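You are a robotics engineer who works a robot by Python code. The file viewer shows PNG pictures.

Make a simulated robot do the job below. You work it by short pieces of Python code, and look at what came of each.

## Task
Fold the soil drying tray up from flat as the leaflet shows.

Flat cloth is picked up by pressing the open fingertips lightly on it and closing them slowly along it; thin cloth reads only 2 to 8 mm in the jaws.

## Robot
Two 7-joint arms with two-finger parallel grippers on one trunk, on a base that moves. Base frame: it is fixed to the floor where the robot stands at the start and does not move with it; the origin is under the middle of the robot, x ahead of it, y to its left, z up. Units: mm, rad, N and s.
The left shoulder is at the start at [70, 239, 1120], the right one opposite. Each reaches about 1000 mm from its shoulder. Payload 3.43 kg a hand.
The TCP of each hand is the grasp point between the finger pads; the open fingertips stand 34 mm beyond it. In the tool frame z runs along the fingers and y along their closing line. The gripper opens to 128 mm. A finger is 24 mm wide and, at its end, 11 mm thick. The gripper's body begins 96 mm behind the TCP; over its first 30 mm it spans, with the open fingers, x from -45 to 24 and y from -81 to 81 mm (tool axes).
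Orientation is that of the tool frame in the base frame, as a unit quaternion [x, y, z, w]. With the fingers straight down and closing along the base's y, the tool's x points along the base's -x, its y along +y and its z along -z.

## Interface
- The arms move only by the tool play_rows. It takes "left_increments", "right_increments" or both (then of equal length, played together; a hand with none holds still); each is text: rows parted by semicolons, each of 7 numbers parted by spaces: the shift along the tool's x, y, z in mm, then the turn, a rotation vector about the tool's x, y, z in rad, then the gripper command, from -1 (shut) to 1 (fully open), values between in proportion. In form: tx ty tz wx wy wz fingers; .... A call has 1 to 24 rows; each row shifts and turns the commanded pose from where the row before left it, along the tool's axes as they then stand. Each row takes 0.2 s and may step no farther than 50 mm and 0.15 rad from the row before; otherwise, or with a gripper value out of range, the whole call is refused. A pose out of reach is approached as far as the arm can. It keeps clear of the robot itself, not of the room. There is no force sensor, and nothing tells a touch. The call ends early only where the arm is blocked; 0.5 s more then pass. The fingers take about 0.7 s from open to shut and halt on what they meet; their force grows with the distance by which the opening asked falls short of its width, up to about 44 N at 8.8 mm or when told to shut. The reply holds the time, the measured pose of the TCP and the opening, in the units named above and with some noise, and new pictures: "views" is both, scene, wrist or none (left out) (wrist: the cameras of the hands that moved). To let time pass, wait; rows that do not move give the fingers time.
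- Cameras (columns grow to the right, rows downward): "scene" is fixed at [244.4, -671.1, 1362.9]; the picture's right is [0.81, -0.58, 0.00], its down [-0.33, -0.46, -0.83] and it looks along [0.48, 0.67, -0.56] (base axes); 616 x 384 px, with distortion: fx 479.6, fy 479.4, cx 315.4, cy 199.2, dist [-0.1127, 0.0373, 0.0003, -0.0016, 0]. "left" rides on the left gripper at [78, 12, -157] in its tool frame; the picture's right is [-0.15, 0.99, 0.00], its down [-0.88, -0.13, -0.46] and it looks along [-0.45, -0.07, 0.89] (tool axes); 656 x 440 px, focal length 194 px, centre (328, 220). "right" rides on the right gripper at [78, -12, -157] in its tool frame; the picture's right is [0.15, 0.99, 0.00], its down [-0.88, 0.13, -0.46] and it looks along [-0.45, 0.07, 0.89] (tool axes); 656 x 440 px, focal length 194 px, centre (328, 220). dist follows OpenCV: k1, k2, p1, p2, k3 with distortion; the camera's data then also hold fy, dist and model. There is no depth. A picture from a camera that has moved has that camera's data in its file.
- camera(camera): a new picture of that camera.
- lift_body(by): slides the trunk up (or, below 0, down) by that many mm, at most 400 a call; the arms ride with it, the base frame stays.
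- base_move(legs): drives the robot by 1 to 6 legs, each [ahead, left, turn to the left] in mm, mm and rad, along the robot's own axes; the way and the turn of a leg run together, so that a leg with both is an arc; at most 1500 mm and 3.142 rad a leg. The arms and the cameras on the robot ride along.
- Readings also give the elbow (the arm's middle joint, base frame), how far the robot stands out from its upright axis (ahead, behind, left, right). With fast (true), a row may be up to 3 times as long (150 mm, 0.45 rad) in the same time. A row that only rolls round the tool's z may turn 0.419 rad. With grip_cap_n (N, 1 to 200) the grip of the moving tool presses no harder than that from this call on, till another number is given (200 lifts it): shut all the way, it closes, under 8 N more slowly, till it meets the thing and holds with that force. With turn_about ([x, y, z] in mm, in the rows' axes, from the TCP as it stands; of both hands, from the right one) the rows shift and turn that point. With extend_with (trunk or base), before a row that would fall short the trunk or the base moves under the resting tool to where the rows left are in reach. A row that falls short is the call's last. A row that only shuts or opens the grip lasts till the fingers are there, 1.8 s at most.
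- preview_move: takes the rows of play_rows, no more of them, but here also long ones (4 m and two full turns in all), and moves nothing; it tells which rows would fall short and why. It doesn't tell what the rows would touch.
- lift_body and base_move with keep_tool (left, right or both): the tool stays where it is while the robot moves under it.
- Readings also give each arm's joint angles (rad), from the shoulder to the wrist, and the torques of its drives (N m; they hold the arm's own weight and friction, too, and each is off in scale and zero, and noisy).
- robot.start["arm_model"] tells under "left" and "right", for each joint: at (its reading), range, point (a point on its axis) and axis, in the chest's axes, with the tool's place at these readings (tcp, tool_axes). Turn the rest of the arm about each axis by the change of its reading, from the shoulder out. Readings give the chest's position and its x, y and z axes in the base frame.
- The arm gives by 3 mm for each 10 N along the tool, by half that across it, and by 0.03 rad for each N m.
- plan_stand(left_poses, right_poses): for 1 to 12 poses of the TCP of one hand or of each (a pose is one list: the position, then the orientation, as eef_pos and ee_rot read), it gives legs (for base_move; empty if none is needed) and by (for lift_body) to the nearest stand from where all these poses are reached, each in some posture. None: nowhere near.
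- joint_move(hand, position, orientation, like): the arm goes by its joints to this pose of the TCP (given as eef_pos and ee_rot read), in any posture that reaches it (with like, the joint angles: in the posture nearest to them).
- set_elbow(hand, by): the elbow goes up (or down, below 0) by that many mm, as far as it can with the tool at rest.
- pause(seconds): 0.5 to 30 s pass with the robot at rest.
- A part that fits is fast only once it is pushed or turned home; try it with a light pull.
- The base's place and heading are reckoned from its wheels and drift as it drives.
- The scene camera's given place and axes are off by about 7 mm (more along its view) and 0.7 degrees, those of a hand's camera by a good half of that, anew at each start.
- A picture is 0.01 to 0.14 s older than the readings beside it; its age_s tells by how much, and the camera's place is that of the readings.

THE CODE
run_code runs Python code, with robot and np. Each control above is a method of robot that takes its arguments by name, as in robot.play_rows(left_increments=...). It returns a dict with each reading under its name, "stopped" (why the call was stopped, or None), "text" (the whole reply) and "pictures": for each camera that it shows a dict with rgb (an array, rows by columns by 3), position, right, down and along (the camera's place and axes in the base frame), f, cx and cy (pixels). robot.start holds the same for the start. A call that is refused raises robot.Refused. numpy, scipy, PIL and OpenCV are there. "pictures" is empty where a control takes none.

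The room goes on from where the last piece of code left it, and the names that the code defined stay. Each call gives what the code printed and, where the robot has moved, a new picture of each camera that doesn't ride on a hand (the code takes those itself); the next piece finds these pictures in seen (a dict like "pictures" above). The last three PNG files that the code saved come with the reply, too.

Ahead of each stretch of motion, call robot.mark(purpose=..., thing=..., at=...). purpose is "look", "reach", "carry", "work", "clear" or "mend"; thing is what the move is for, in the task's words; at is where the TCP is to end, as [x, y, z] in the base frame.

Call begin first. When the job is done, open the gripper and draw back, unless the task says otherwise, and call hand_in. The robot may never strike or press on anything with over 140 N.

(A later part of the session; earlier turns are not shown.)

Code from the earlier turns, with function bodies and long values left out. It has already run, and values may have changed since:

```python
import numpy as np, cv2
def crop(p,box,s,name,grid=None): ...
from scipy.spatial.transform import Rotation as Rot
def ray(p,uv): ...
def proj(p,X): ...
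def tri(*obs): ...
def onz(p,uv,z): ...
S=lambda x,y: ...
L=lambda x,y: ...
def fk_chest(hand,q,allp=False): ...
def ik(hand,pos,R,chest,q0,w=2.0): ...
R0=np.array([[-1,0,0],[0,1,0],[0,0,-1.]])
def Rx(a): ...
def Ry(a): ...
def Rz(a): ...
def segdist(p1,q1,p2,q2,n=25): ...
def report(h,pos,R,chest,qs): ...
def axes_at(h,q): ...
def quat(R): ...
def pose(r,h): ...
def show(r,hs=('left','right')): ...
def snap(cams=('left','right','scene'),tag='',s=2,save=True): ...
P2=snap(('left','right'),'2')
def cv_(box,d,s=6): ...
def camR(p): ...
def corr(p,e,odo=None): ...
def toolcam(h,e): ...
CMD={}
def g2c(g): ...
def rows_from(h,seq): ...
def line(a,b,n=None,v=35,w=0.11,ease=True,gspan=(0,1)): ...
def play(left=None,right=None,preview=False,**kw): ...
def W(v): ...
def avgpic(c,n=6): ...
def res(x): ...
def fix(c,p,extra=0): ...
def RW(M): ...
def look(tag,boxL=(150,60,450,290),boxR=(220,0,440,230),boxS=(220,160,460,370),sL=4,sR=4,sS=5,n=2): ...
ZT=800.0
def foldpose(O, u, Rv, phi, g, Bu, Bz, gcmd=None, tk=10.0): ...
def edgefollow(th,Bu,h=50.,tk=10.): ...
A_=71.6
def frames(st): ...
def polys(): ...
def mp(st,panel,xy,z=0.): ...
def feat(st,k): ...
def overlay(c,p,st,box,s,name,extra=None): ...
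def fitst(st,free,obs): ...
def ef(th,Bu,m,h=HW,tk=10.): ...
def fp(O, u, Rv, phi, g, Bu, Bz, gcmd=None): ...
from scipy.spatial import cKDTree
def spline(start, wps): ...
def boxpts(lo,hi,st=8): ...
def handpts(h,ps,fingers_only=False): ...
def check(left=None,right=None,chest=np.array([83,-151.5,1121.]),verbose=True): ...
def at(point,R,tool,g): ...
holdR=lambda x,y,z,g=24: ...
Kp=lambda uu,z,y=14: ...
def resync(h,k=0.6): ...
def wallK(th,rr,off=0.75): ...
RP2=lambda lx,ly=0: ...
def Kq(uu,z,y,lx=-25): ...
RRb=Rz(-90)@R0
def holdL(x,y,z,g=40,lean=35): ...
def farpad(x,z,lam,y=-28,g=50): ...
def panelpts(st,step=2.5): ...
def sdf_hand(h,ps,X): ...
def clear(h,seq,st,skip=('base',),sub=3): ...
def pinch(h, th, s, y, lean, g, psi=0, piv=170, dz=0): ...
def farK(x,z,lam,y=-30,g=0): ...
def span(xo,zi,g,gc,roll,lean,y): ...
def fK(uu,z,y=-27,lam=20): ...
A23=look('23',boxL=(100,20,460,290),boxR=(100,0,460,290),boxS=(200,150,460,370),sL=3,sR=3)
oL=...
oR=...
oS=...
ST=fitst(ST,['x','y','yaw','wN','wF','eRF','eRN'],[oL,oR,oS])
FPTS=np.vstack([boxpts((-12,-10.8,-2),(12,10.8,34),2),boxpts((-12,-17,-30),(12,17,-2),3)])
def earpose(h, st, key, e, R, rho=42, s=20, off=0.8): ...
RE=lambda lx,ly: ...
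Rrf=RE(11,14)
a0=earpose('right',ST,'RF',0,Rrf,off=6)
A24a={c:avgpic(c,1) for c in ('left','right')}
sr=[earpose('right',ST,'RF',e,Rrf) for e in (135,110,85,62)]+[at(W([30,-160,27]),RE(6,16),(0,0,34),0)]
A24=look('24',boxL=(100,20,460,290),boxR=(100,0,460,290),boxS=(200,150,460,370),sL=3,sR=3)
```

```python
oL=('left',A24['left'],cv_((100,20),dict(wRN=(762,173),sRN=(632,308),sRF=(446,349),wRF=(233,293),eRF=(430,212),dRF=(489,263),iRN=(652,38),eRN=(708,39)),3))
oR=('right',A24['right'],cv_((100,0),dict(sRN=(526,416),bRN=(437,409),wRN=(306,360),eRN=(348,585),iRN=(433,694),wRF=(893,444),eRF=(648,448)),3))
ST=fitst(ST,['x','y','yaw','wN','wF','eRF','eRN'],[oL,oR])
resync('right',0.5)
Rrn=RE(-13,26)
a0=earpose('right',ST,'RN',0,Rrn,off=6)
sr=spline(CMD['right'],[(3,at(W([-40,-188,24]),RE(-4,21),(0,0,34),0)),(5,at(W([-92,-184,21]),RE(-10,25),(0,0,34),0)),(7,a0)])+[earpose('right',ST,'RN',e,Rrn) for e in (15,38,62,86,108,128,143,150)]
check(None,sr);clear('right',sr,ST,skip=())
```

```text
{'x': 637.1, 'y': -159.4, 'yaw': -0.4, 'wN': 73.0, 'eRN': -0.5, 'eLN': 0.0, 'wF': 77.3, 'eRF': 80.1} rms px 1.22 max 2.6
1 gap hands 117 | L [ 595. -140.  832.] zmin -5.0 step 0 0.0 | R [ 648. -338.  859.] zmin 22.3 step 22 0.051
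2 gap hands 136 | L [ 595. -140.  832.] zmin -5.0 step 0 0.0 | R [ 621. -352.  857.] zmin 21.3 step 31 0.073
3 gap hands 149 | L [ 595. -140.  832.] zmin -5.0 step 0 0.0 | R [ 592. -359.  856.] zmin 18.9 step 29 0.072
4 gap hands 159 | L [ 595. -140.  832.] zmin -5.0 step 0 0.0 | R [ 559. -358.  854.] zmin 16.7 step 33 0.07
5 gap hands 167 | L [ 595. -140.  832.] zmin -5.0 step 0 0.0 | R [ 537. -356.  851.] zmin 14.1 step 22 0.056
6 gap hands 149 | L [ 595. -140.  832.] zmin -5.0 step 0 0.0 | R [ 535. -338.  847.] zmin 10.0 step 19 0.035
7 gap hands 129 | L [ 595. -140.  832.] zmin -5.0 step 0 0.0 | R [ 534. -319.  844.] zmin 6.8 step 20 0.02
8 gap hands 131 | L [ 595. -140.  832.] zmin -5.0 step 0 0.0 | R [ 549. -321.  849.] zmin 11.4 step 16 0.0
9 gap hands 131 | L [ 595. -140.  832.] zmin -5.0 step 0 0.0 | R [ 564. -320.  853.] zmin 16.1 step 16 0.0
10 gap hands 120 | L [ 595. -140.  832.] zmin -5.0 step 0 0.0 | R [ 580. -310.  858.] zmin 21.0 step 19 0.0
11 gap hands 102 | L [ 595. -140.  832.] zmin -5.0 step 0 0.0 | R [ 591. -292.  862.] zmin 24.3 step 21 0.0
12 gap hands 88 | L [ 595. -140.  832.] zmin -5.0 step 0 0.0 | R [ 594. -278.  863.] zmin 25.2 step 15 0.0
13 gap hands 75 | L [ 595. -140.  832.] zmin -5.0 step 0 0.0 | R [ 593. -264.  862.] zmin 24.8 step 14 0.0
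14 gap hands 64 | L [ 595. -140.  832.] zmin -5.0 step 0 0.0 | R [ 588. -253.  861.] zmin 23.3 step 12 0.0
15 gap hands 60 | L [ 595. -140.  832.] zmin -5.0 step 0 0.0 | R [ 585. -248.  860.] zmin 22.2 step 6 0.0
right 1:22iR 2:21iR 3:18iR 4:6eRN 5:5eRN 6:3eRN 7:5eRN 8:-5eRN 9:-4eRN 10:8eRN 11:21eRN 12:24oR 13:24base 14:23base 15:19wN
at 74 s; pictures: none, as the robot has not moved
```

```python
a0=earpose('right',ST,'RN',0,Rrn,off=9,s=22)
sr=spline(CMD['right'],[(3,at(W([-42,-193,25]),RE(-4,21),(0,0,34),0)),(5,at(W([-99,-188,23]),RE(-10,25),(0,0,34),0)),(7,a0)])+[earpose('right',ST,'RN',e,Rrn) for e in (15,38,62,86,108,128,143,150)]
clear('right',sr[:7],ST,skip=())
robot.mark(purpose='work',thing='near right ear of the tray',at=[float(v) for v in sr[-1][0]])
r=play(None,sr+[sr[-1]]*6)
sr=[earpose('right',ST,'RN',e,Rrn) for e in (135,110,85)]+[earpose('right',ST,'RN',68,Rrn,s=26)]
robot.mark(purpose='clear',thing='near right ear of the tray',at=[float(v) for v in sr[-1][0]])
r=play(None,sr)
A25=look('25',boxL=(100,20,460,290),boxR=(160,0,520,290),boxS=(200,150,460,370),sL=3,sR=3)
```

```text
right 1:22iR 2:21iR 3:19iR 4:11eRN 5:9eRN 6:8eRN 7:8eRN
right t 78.5 pos [ 587.5 -247.9  860.1] err [2.69 0.28 0.48] rot err deg [ 0.06  0.12 -0.07] gap 0.0 / 0 
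   q [1.646, 0.808, -1.805, 2.274, -1.85, 0.929, -0.066] tau [17.89, -0.05, 7.27, 1.2, -0.11, -0.72, 0.15]
right t 80.1 pos [ 583.2 -307.1  864.3] err [ 1.35 -0.56 -0.82] rot err deg [ 0.06  0.12 -0.07] gap 0.0 / 0 
   q [1.656, 0.967, -1.803, 2.29, -1.761, 0.923, -0.243] tau [17.16, -0.77, 7.69, 1.19, -0.04, -0.69, 0.16]
at 80 s; pictures: scene, L_25.png, R_25.png, S_25.png
```

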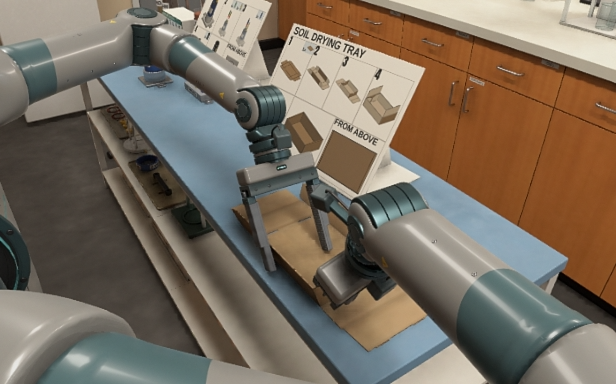

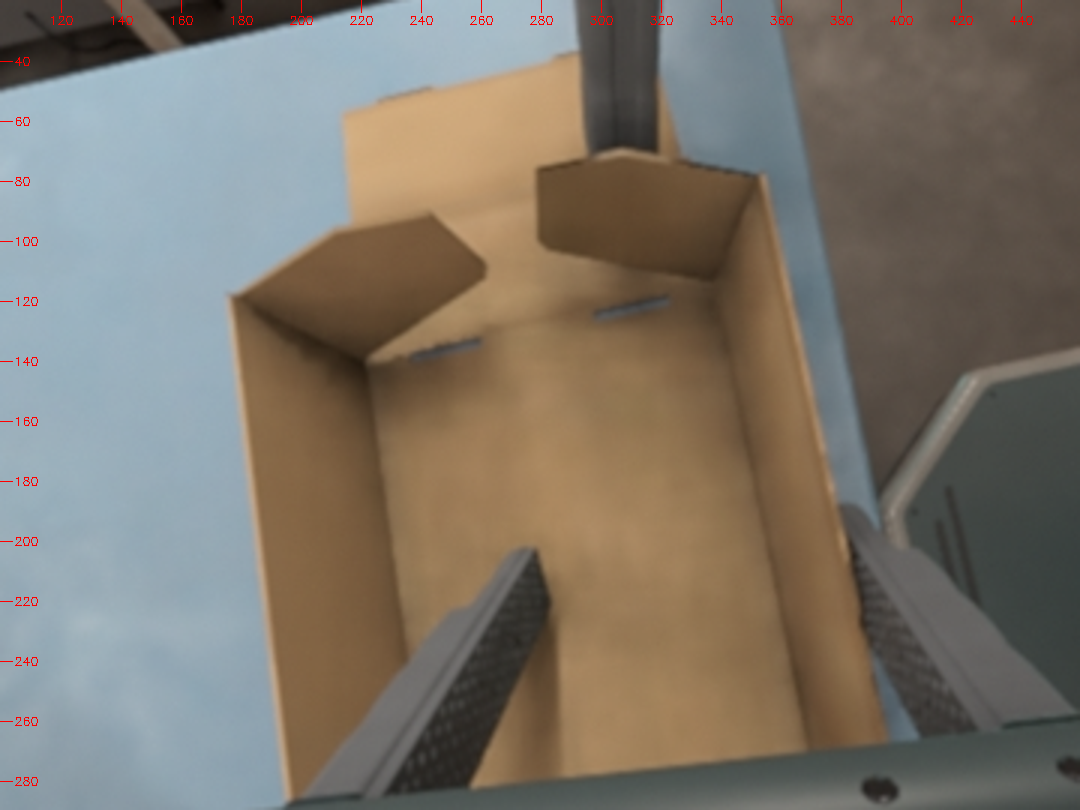

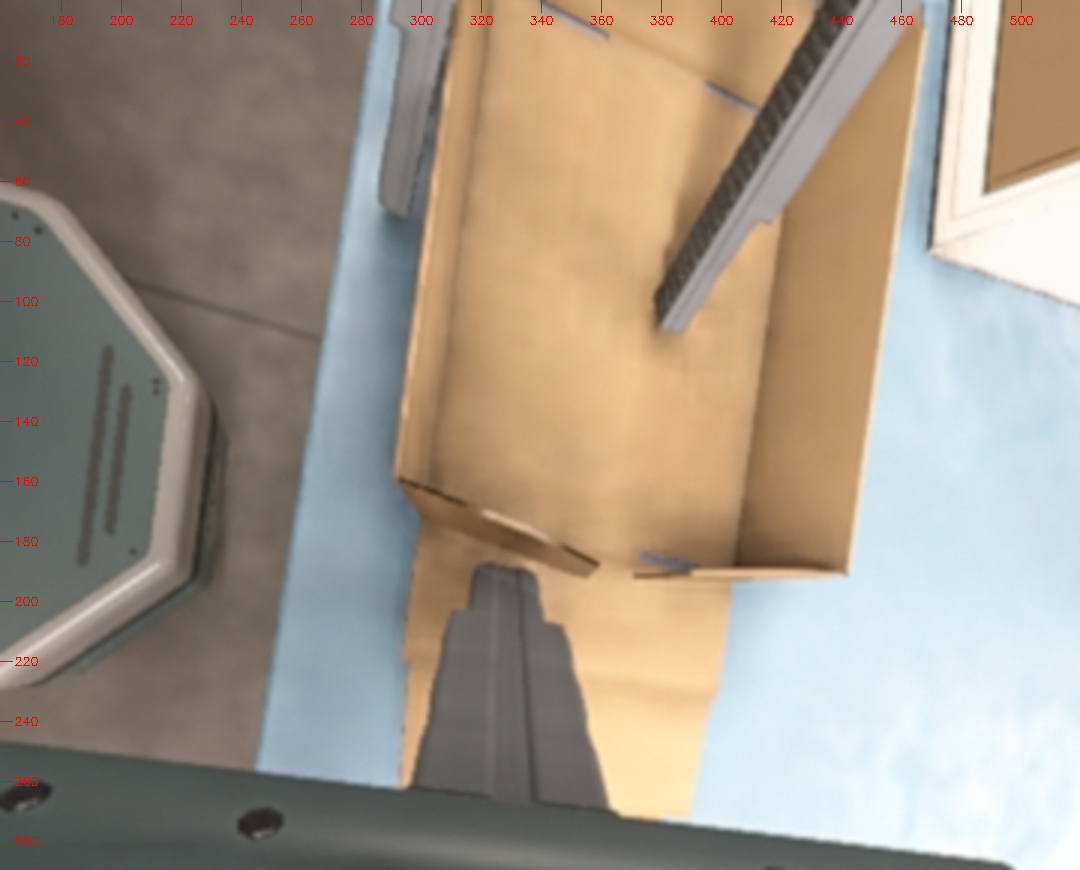

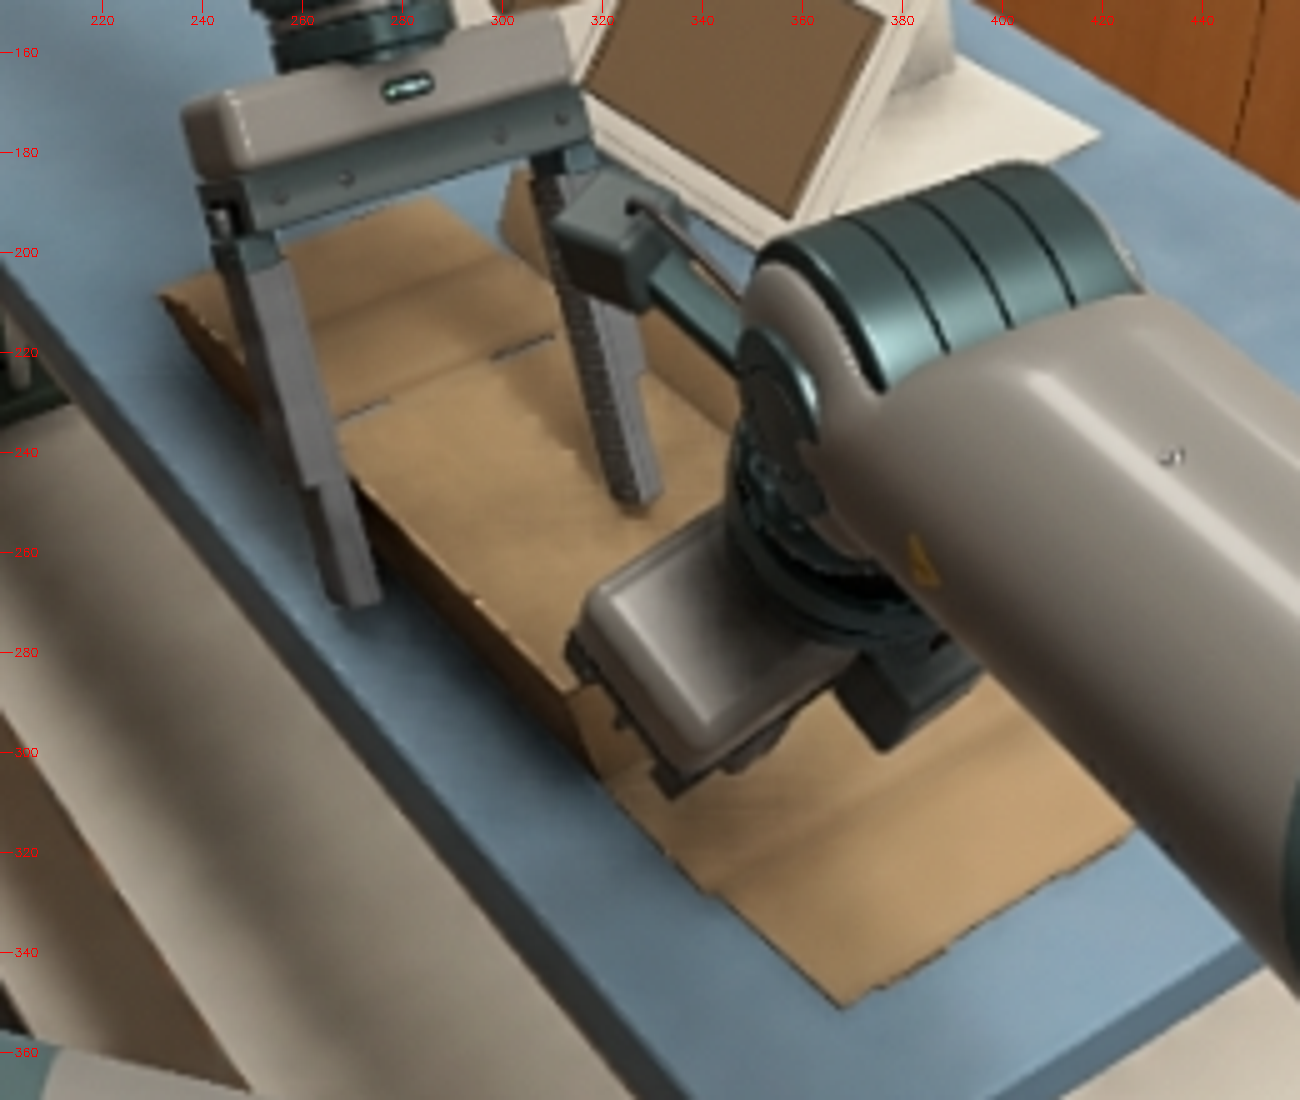

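```python
oL=('left',A25['left'],cv_((100,20),dict(wRN=(762,173),sRN=(632,308),sRF=(446,349),wRF=(231,295),eRF=(430,212),dRF=(488,264),eRN=(537,169),dRN=(537,238),iRF=(343,114)),3))
oR=('right',A25['right'],cv_((160,0),dict(wRN=(397,478),wRF=(846,574),eRN=(598,564),sLN=(574,21),iRF=(692,816)),3))
oS=('scene',A25['scene'],cv_((200,150),dict(iRN=(843,1009),sLF=(522,349),iLF=(437,196),wRN=(567,690)),5))
for o in (oL,oR,oS):fitst(ST,['x','y','yaw','wN'],[o])
ST=fitst(ST,['x','y','yaw','wN','wF','eRF','eRN'],[oL,oR,oS])
qs=fix('scene',P2['scene'])
bR_,bL_=onz(qs,(360.3,206),ZT),onz(qs,(248.5,133),ZT);e_=(bL_-bR_)/np.linalg.norm(bL_-bR_)
def onplane(q,uv,p0,n):
    o,d=ray(q,uv);return o+d*((p0-o)@n)/(d@n)
tR_,tL_=onplane(qs,(425.3,67.8),bR_,e_),onplane(qs,(293.2,22.5),bL_,e_);print(bR_,bL_,tR_,tL_)
LEAF=np.array([(1-a)*((1-b)*bR_+b*tR_)+a*((1-b)*bL_+b*tL_) for a in np.linspace(0,1,70) for b in np.linspace(0,1,60)])
LT=cKDTree(LEAF)
def leafgap(h,seq):print('leaflet gap',[int(LT.query(handpts(h,s_))[0].min()) for s_ in seq])
C=np.array([ST['x'],ST['y'],ZT]);YAW=ST['yaw']
resync('right',0.4)
wN=74.;yr=-32
sr=spline(CMD['right'],[(3,at(W([-52,-120,68]),RW(Ry(-14)@Rx(24)@RRb),(-12,0,34),12)),(7,pinch('right',wN,68,yr-14,20,28)),(10,pinch('right',wN,12,yr,20,24))])
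RE0=lambda lx,ly:RW(Ry(lx)@Rx(-ly)@R0)
Rln=RE0(-8,12)
STp=dict(ST);STp['wN']=87
a0=earpose('left',STp,'LN',0,Rln,off=17,s=22)
h0=CMD['left']
sl=spline(h0,[(4,(h0[0]+np.array([-2,44,66]),RW(Ry(0)@Rx(-27)@Rz(72)@R0),90)),(9,at(W([-78,122,72]),RW(Ry(-5)@Rx(-18)@Rz(36)@R0),(0,0,34),10)),(12,at(W([-104,142,52]),RW(Ry(-7)@Rx(-14)@Rz(13)@R0),(0,0,34),0)),(15,a0)])
check(sl,sr);clear('left',sl,ST,skip=());clear('right',sr,ST,skip=());leafgap('left',sl)
```

```text
{'x': 640.3, 'y': -151.0, 'yaw': 2.1, 'wN': 96.7, 'eRN': -0.5, 'eLN': 0.0, 'wF': 77.3, 'eRF': 80.1} rms px 20.01 max 40.6
{'x': 647.2, 'y': -146.7, 'yaw': 0.3, 'wN': 88.6, 'eRN': -0.5, 'eLN': 0.0, 'wF': 77.3, 'eRF': 80.1} rms px 22.65 max 49.1
{'x': 637.4, 'y': -160.4, 'yaw': -0.6, 'wN': 74.2, 'eRN': -0.5, 'eLN': 0.0, 'wF': 77.3, 'eRF': 80.1} rms px 0.62 max 0.8
{'x': 636.8, 'y': -159.0, 'yaw': -0.5, 'wN': 73.7, 'eRN': 77.2, 'eLN': 0.0, 'wF': 76.6, 'eRF': 80.2} rms px 0.91 max 2.0
[795.93 -87.17 800.  ] [768.84 327.73 800.  ] [ 944.22  -77.49 1061.52] [ 915.15  337.28 1061.26]
1 gap hands 116 | L [ 595. -133.  847.] zmin 11.4 step 16 0.049 | R [ 581. -301.  877.] zmin 39.6 step 14 0.01
2 gap hands 113 | L [ 594. -122.  868.] zmin 30.4 step 24 0.07 | R [ 578. -292.  894.] zmin 56.0 step 19 0.014
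3 gap hands 107 | L [ 594. -109.  888.] zmin 47.5 step 24 0.084 | R [ 575. -281.  903.] zmin 63.9 step 14 0.016
4 gap hands 96 | L [593. -96. 898.] zmin 55.0 step 16 0.091 | R [ 567. -264.  903.] zmin 63.1 step 19 0.021
5 gap hands 81 | L [590. -82. 900.] zmin 56.1 step 14 0.109 | R [ 554. -241.  902.] zmin 62.1 step 27 0.026
6 gap hands 67 | L [584. -66. 902.] zmin 57.7 step 17 0.133 | R [ 541. -218.  902.] zmin 60.8 step 25 0.022
7 gap hands 64 | L [575. -50. 903.] zmin 60.0 step 18 0.148 | R [ 536. -204.  901.] zmin 59.2 step 15 0.009
8 gap hands 75 | L [566. -36. 904.] zmin 62.9 step 17 0.151 | R [ 540. -198.  888.] zmin 46.2 step 15 0.0
9 gap hands 88 | L [557. -26. 904.] zmin 65.9 step 14 0.144 | R [ 547. -193.  863.] zmin 21.9 step 26 0.0
10 gap hands 70 | L [547. -18. 901.] zmin 63.7 step 14 0.147 | R [ 552. -191.  847.] zmin 5.9 step 17 0.0
11 gap hands 67 | L [535. -11. 893.] zmin 56.9 step 15 0.149 | R [ 552. -191.  847.] zmin 5.9 step 0 0.0
12 gap hands 69 | L [530.  -8. 885.] zmin 48.3 step 11 0.122 | R [ 552. -191.  847.] zmin 5.9 step 0 0.0
13 gap hands 72 | L [530.  -7. 874.] zmin 37.3 step 11 0.1 | R [ 552. -191.  847.] zmin 5.9 step 0 0.0
14 gap hands 75 | L [531.  -6. 862.] zmin 24.9 step 12 0.085 | R [ 552. -191.  847.] zmin 5.9 step 0 0.0
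15 gap hands 78 | L [532.  -6. 854.] zmin 17.3 step 8 0.049 | R [ 552. -191.  847.] zmin 5.9 step 0 0.0
left 1:-0base 2:4wN 3:1wN 4:3wN 5:7wN 6:8wN 7:13wN 8:17eLN 9:20eLN 10:19eLN 11:16eLN 12:11eLN 13:6eLN 14:6eLN 15:8eLN
right 1:3eRN 2:4eRN 3:13eRN 4:14eRN 5:14wN 6:16wN 7:20wN 8:14wN 9:12wN 10:12wN
leaflet gap [145, 155, 160, 165, 174, 187, 201, 214, 226, 236, 246, 249, 247, 244, 242]
at 80 s; pictures: none, as the robot has not moved
```

```python
sr=spline(CMD['right'],[(3,at(W([-50,-134,68]),RW(Ry(-14)@Rx(24)@RRb),(-12,0,34),12)),(7,pinch('right',wN,68,yr-14,20,28)),(10,pinch('right',wN,12,yr,20,24))])
sr+=[pinch('right',wN,12,yr,20,0)]*3+[pinch('right',t,12,yr,20,0) for t in (77,82,86,87)]
sl=spline(h0,[(1,(h0[0]+np.array([-1,6,14]),RW(Ry(1.5)@Rx(-31.5)@Rz(90)@R0),102)),(4,(h0[0]+np.array([-9,44,70]),RW(Ry(0)@Rx(-27)@Rz(80)@R0),96)),(10,at(W([-80,122,74]),RW(Ry(-5)@Rx(-18)@Rz(39)@R0),(0,0,34),12)),(14,at(W([-106,142,50]),RW(Ry(-7)@Rx(-14)@Rz(11)@R0),(0,0,34),0)),(17,a0)])
check(sl,sr);clear('left',sl,ST,skip=());clear('right',sr[:10],ST,skip=());play(sl,sr,preview=True)
```

```text
1 gap hands 116 | L [ 594. -134.  846.] zmin 9.5 step 15 0.065 | R [ 581. -304.  877.] zmin 39.6 step 13 0.01
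2 gap hands 117 | L [ 592. -124.  867.] zmin 32.0 step 24 0.041 | R [ 579. -301.  894.] zmin 56.0 step 17 0.014
3 gap hands 118 | L [ 589. -110.  891.] zmin 52.8 step 27 0.077 | R [ 577. -295.  903.] zmin 63.9 step 10 0.016
4 gap hands 108 | L [586. -96. 902.] zmin 62.0 step 18 0.088 | R [ 569. -279.  903.] zmin 63.1 step 18 0.021
5 gap hands 86 | L [582. -83. 904.] zmin 61.6 step 13 0.098 | R [ 555. -250.  902.] zmin 62.1 step 32 0.026
6 gap hands 66 | L [578. -70. 905.] zmin 61.4 step 14 0.12 | R [ 542. -222.  902.] zmin 60.8 step 32 0.022
7 gap hands 56 | L [572. -57. 905.] zmin 61.9 step 14 0.135 | R [ 536. -204.  901.] zmin 59.2 step 18 0.009
8 gap hands 60 | L [567. -44. 906.] zmin 63.2 step 14 0.142 | R [ 540. -198.  888.] zmin 46.2 step 15 0.0
9 gap hands 78 | L [561. -34. 906.] zmin 65.1 step 12 0.141 | R [ 547. -193.  863.] zmin 21.9 step 26 0.0
10 gap hands 85 | L [555. -26. 906.] zmin 67.5 step 10 0.133 | R [ 552. -191.  847.] zmin 5.9 step 17 0.0
11 gap hands 74 | L [548. -20. 904.] zmin 66.1 step 10 0.134 | R [ 552. -191.  847.] zmin 9.3 step 0 0.0
12 gap hands 67 | L [539. -14. 898.] zmin 61.4 step 12 0.139 | R [ 552. -191.  847.] zmin 9.3 step 0 0.0
13 gap hands 67 | L [531. -10. 891.] zmin 54.0 step 11 0.129 | R [ 552. -191.  847.] zmin 9.3 step 0 0.0
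14 gap hands 70 | L [528.  -8. 883.] zmin 46.3 step 9 0.103 | R [ 554. -191.  848.] zmin 10.0 step 3 0.052
15 gap hands 74 | L [529.  -7. 873.] zmin 36.0 step 10 0.085 | R [ 558. -191.  848.] zmin 11.1 step 4 0.087
16 gap hands 79 | L [531.  -6. 861.] zmin 24.4 step 12 0.073 | R [ 562. -191.  849.] zmin 12.0 step 3 0.07
17 gap hands 79 | L [532.  -6. 854.] zmin 17.3 step 7 0.042 | R [ 562. -191.  849.] zmin 12.2 step 1 0.017
left 1:-0base 2:9wN 3:10wN 4:13wN 5:16wN 6:15wN 7:15wN 8:18eLN 9:19eLN 10:21eLN 11:21eLN 12:19eLN 13:15eLN 14:11eLN 15:8eLN 16:8eLN 17:8eLN
right 1:7eRN 2:8eRN 3:17eRN 4:16eRN 5:14wN 6:16wN 7:20wN 8:14wN 9:12wN 10:12wN
every row is in reach
at 80 s; pictures: scene
```

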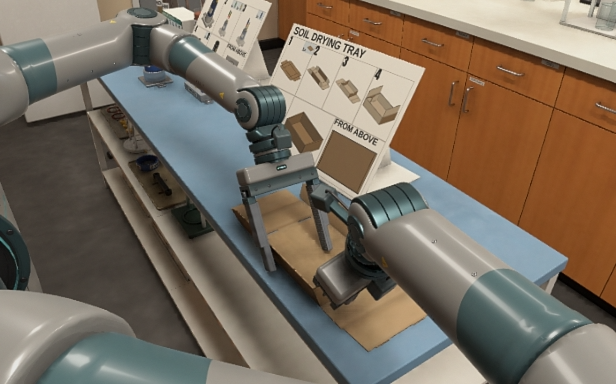

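```python
robot.mark(purpose='reach',thing='near left ear of the tray',at=[float(v) for v in sl[-1][0]])
r=play(sl,sr)
A26=look('26',boxL=(100,20,460,290),boxR=(160,0,520,290),boxS=(200,150,460,370),sL=3,sR=3)
```

```text
left t 84.3 pos [531.9  -8.3 857. ] err [ 0.28 -2.33  2.87] rot err deg [ 0.07 -0.13 -0.03] gap 0.2 / 0.0 
   q [1.728, 0.789, -1.855, 2.389, -1.777, 1.168, -1.531] tau [20.28, -4.29, 10.17, -0.76, -0.33, -0.44, 0.22]
right t 84.3 pos [ 565.4 -191.6  862.3] err [ 3.   -0.94 13.56] rot err deg [ 0.13 -0.94 -0.03] gap 0.7 / 0 
   q [1.684, 0.595, -1.794, 2.194, -1.677, 1.038, 0.047] tau [7.78, -2.02, -3.15, 1.23, 0.61, 1.58, 0.49]
at 84 s; pictures: scene, L_26.png, R_26.png, S_26.png
```

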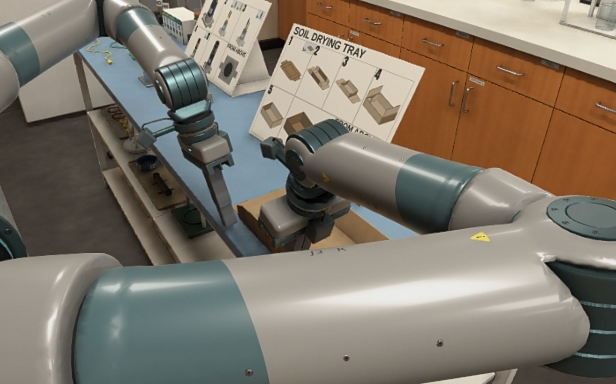

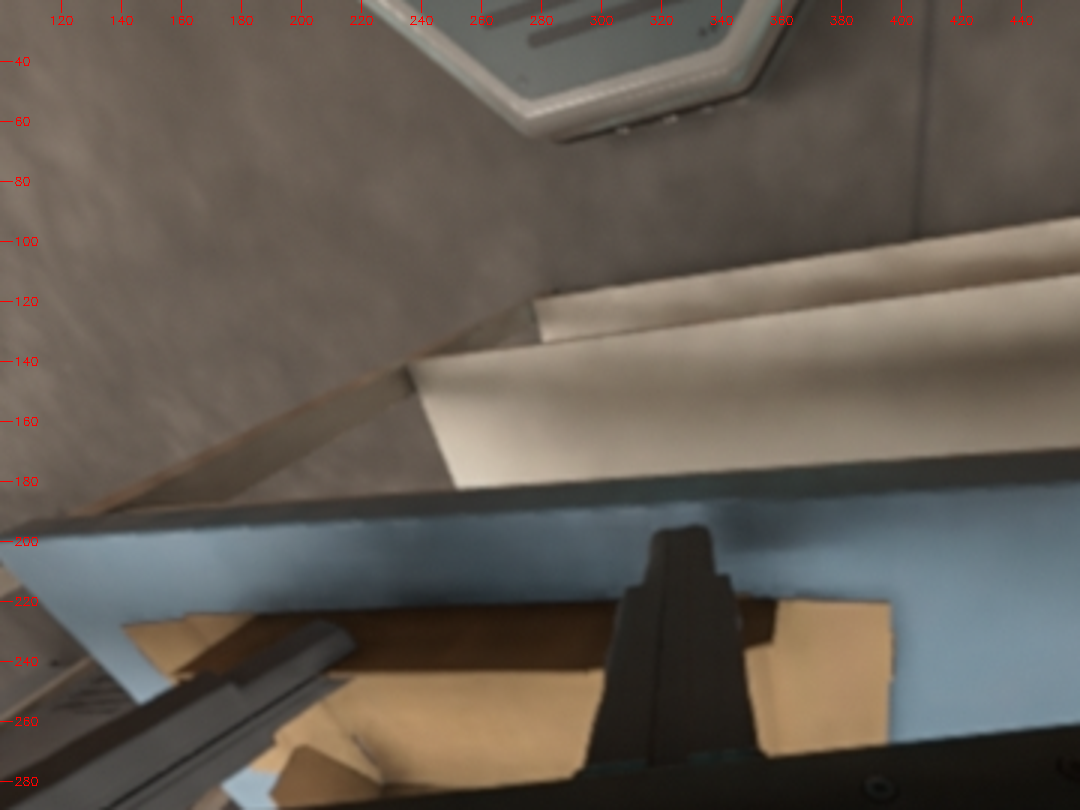

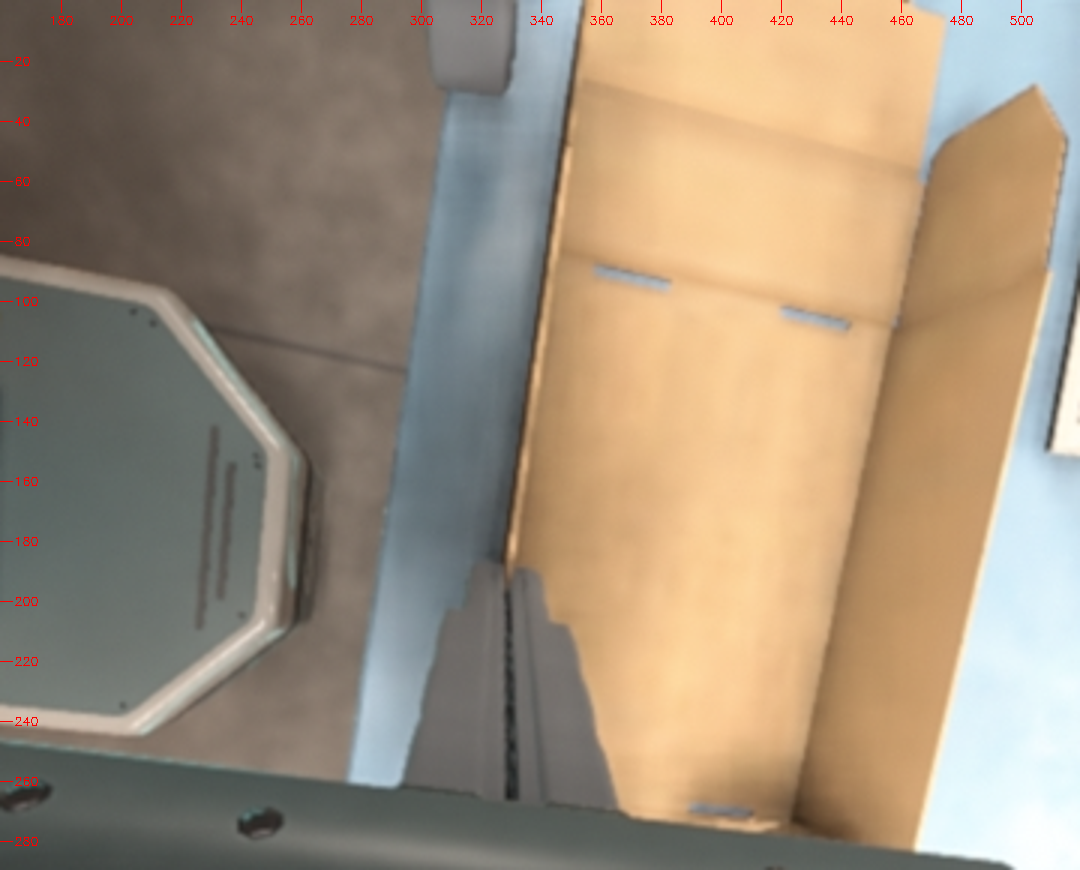

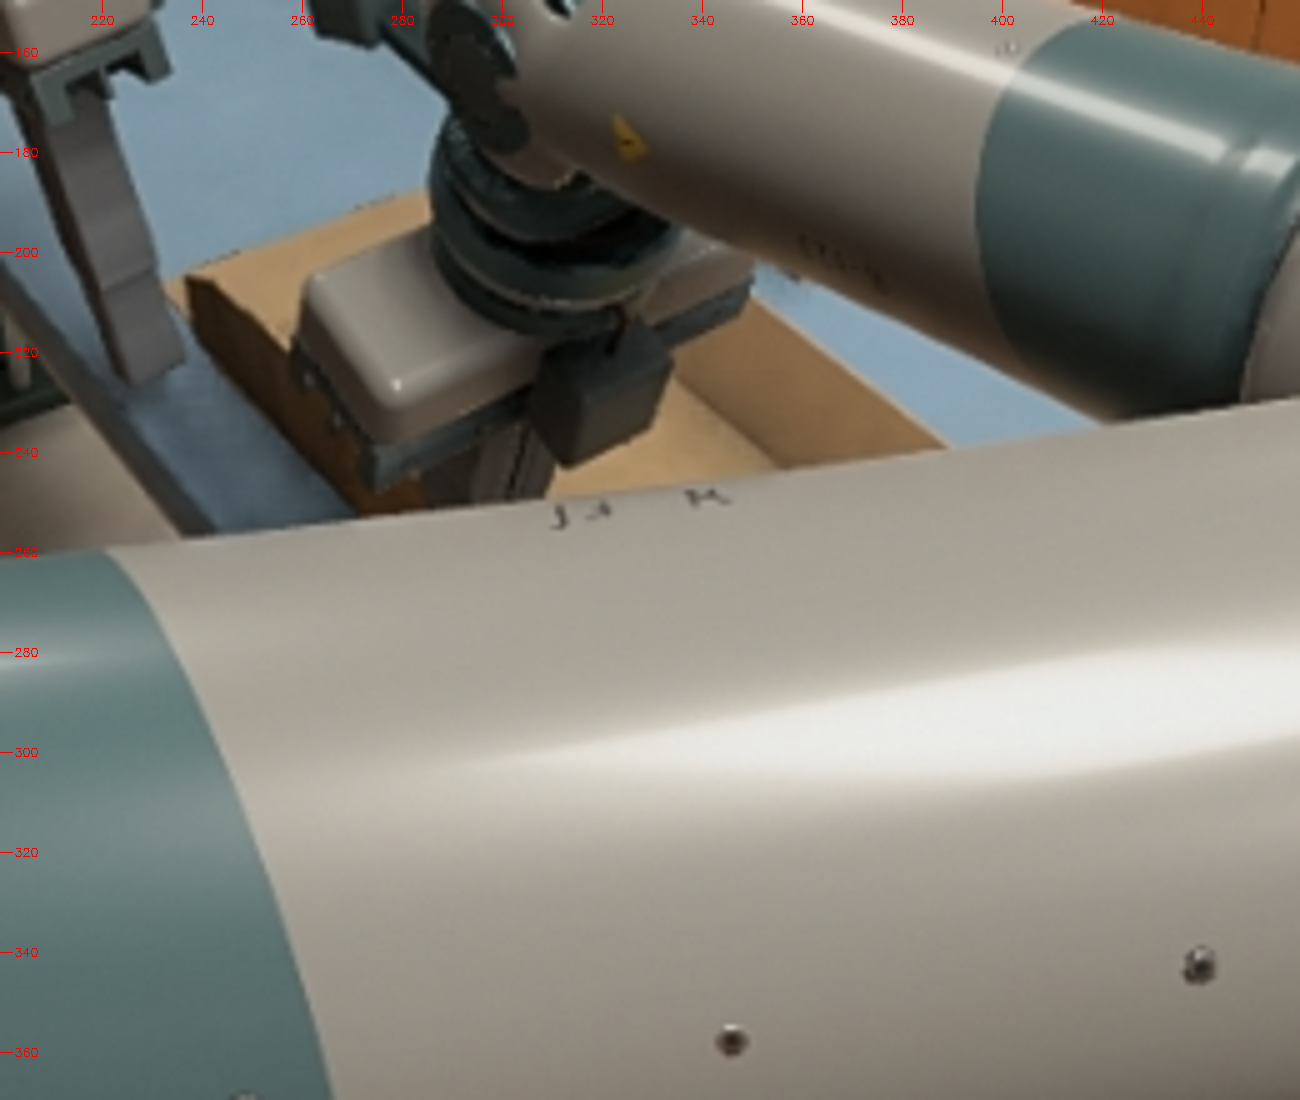

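```python
p,R=pose(r,'right');pc=CMD['right']
tgt=(p+np.array([-0.5,0.3,-0.8]),pc[1],0)
robot.mark(purpose='mend',thing='near long wall of the tray',at=[float(v) for v in tgt[0]])
r=play(None,line(pc,tgt,n=2))
A27={c:avgpic(c,2) for c in ('left','right','scene')}
show(r)
crop(A27['right'],(160,0,520,290),3,'a.png',20)
```

```text
right t 85.1 pos [ 566.2 -192.1  862.6] err [ 1.3 -0.8  1.1] rot err deg [ 0.14  0.05 -0.02] gap 0.7 / 0.0 
   q [1.684, 0.597, -1.789, 2.185, -1.651, 1.042, 0.03] tau [18.12, 0.53, 5.84, -0.81, -0.21, 0.56, 0.18]
t 85.1 stopped None
left [534.   -7.4 854.3] zaxis [ 0.14 -0.21 -0.97] gap 0.2 q [1.73, 0.791, -1.855, 2.389, -1.775, 1.168, -1.531] tau [20.84, -4.23, 10.69, -0.1, -0.13, -0.29, 0.24] elbow [472.8, 373.2, 1155.1]
right [ 566.2 -192.1  862.6] zaxis [ 0.05  0.34 -0.94] gap 0.7 q [1.684, 0.597, -1.789, 2.185, -1.651, 1.042, 0.03] tau [18.12, 0.53, 5.84, -0.81, -0.21, 0.56, 0.18] elbow [519.3, -601.4, 1144.1]
base [82.9, -146.5, -0.002] chest [83.6, -148.9, 1111.3]
at 85 s; pictures: scene, a.png
```

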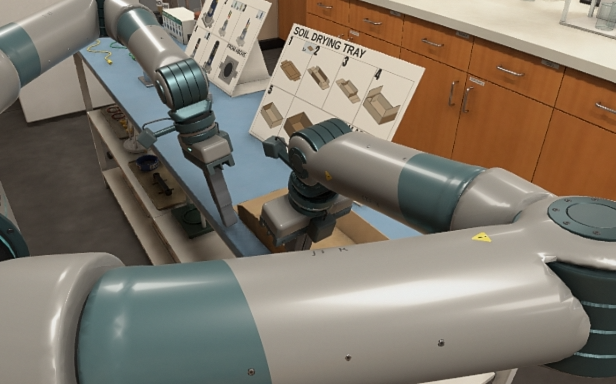

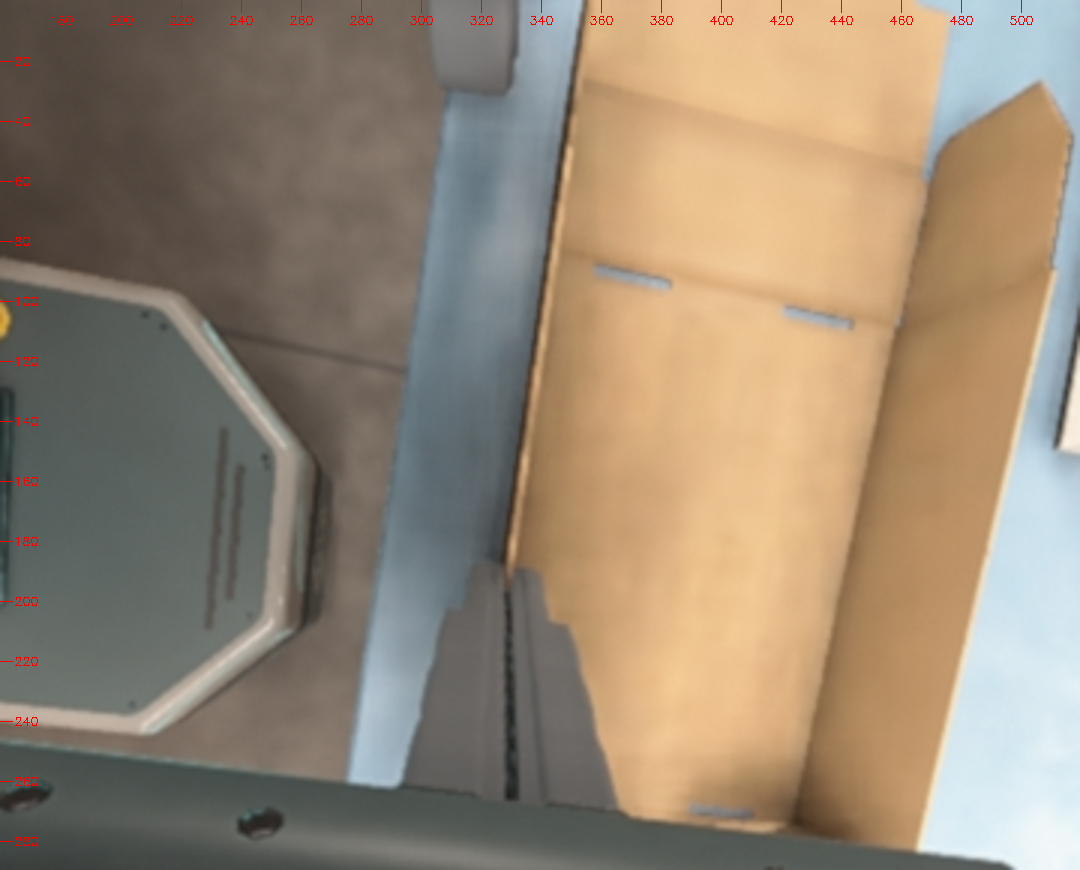

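```python
oR=('right',A27['right'],cv_((160,0),dict(wLN=(570,146),wLF=(1055,269),eLF=(1041,81),cLF=(1074,137),sLN=(633,277),sLF=(819,319),bLF=(897,324),iLF=(949,14),sRF=(722,811)),3))
oL=('left',A26['left'],cv_((100,20),dict(iLN=(891,603),iRN=(122,627),eLN=(773,642)),3))
fitst(ST,['x','y','yaw','wN','wF'],[oR])
ST=fitst(ST,['x','y','yaw','wN','wF'],[oR,oL])
p,R=pose(r,'right');print('pinch corner in tray frame',Rz(-ST['yaw'])@(p+R@[-12,0,34]-[ST['x'],ST['y'],ZT]))
resync('left',0.6)
C=np.array([ST['x'],ST['y'],ZT]);YAW=ST['yaw']
Rln=RE0(-5,12)
sl=[earpose('left',ST,'LN',0,Rln,off=3,s=21)]+[earpose('left',ST,'LN',e,Rln) for e in (18,40,63,86,108,128,143,150)]
check(sl,None);clear('left',sl,ST,skip=('eLN',))
```

```text
{'x': 639.1, 'y': -155.7, 'yaw': -0.6, 'wN': 89.5, 'eRN': 77.2, 'eLN': 0.0, 'wF': 74.7, 'eRF': 80.2} rms px 0.6 max 1.2
{'x': 639.8, 'y': -155.8, 'yaw': -0.5, 'wN': 88.9, 'eRN': 77.2, 'eLN': 0.0, 'wF': 75.4, 'eRF': 80.2} rms px 0.78 max 1.8
pinch corner in tray frame [-71.46 -36.52  26.6 ]
1 gap hands 86 | L [551.  -3. 855.] zmin 18.1 step 18 0.053 | R [ 565. -191.  862.] zmin 24.9 step 0 0.0
2 gap hands 89 | L [565.  -0. 854.] zmin 17.4 step 14 0.0 | R [ 565. -191.  862.] zmin 24.9 step 0 0.0
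3 gap hands 87 | L [580.  -2. 854.] zmin 17.7 step 16 0.0 | R [ 565. -191.  862.] zmin 24.9 step 0 0.0
4 gap hands 78 | L [596. -12. 854.] zmin 18.0 step 19 0.0 | R [ 565. -191.  862.] zmin 24.9 step 0 0.0
5 gap hands 60 | L [607. -30. 855.] zmin 18.2 step 21 0.0 | R [ 565. -191.  862.] zmin 24.9 step 0 0.0
6 gap hands 47 | L [610. -45. 855.] zmin 18.3 step 15 0.0 | R [ 565. -191.  862.] zmin 24.9 step 0 0.0
7 gap hands 33 | L [609. -58. 855.] zmin 18.3 step 14 0.0 | R [ 565. -191.  862.] zmin 24.9 step 0 0.0
8 gap hands 23 | L [604. -69. 855.] zmin 18.2 step 12 0.0 | R [ 565. -191.  862.] zmin 24.9 step 0 0.0
9 gap hands 18 | L [601. -73. 855.] zmin 18.1 step 6 0.0 | R [ 565. -191.  862.] zmin 24.9 step 0 0.0
left 1:20oL 2:18oL 3:17oL 4:17oL 5:17oL 6:18oL 7:18base 8:17base 9:17base
at 85 s; pictures: none, as the robot has not moved
```

```python
def about(ps,axis,deg,point):
    Q=Rot.from_rotvec(np.radians(deg)*np.array(axis)).as_matrix();return (point+Q@(ps[0]-point),Q@ps[1],ps[2])
eY=Rz(YAW)@np.array([0,1.,0]);eX=Rz(YAW)@np.array([1.,0,0])
sr=[about(CMD['right'],eY,-d,W([-A_,0,0.75])) for d in (2,4)]
ST['wN']=85
Rln=RE0(-5,19)
sl=[earpose('left',ST,'LN',0,RE0(-6,15),off=6,s=21)]+[earpose('left',ST,'LN',e,Rln) for e in (10,34,60,85,108,128,143,150)]
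check(sl,sr)
robot.mark(purpose='work',thing='near left ear of the tray',at=[float(v) for v in sl[-1][0]])
r=play(sl+[sl[-1]]*6,sr)
sl=[earpose('left',ST,'LN',e,Rln) for e in (135,110,85,62)]+[at(W([-25,162,24]),RE0(0,17),(0,0,34),0)]
robot.mark(purpose='reach',thing='far left ear of the tray',at=[float(v) for v in sl[-1][0]])
r=play(sl)
A28=look('28',boxL=(100,20,460,290),boxR=(160,0,520,290),boxS=(200,150,460,370),sL=3,sR=3)
```

```text
1 gap hands 95 | L [546.  -1. 853.] zmin 16.0 step 14 0.064 | R [ 563. -191.  861.] zmin 24.5 step 2 0.035
2 gap hands 109 | L [558.   3. 852.] zmin 15.5 step 13 0.072 | R [ 561. -191.  861.] zmin 24.0 step 2 0.035
3 gap hands 109 | L [575.   3. 854.] zmin 16.9 step 17 0.0 | R [ 561. -191.  861.] zmin 24.0 step 0 0.0
4 gap hands 101 | L [593.  -7. 855.] zmin 18.5 step 21 0.0 | R [ 561. -191.  861.] zmin 24.0 step 0 0.0
5 gap hands 83 | L [605. -26. 856.] zmin 19.6 step 23 0.0 | R [ 561. -191.  861.] zmin 24.0 step 0 0.0
6 gap hands 70 | L [609. -41. 857.] zmin 19.9 step 15 0.0 | R [ 561. -191.  861.] zmin 24.0 step 0 0.0
7 gap hands 57 | L [607. -54. 856.] zmin 19.8 step 14 0.0 | R [ 561. -191.  861.] zmin 24.0 step 0 0.0
8 gap hands 46 | L [603. -65. 856.] zmin 19.4 step 11 0.0 | R [ 561. -191.  861.] zmin 24.0 step 0 0.0
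9 gap hands 41 | L [599. -70. 856.] zmin 19.1 step 6 0.0 | R [ 561. -191.  861.] zmin 24.0 step 0 0.0
left t 88.7 pos [600.3 -70.  855.6] err [ 0.91 -0.43 -0.16] rot err deg [0.25 0.04 0.04] gap 0.2 / 0 
   q [1.667, 0.668, -1.806, 2.124, -1.648, 1.045, -1.698] tau [23.96, -3.21, 11.47, -0.59, -0.15, -0.47, 0.25]
right t 88.7 pos [ 563.5 -191.8  862.6] err [ 2.83 -0.54  1.46] rot err deg [ 0.11 -0.14 -0.1 ] gap 0.7 / 0.0 
   q [1.674, 0.599, -1.803, 2.246, -1.785, 1.045, 0.119] tau [18.99, -0.62, 6.6, 0.77, -0.02, -0.28, 0.17]
left t 90.4 pos [617.1  16.6 856. ] err [ 0.83  0.21 -0.51] rot err deg [ 0.09 -0.12 -0.31] gap 0.2 / 0 
   q [1.7, 0.817, -1.838, 2.032, -1.45, 1.103, -1.99] tau [23.19, -4.79, 11.61, -0.92, -0.01, -0.37, 0.3]
at 90 s; pictures: scene, L_28.png, R_28.png, S_28.png
```

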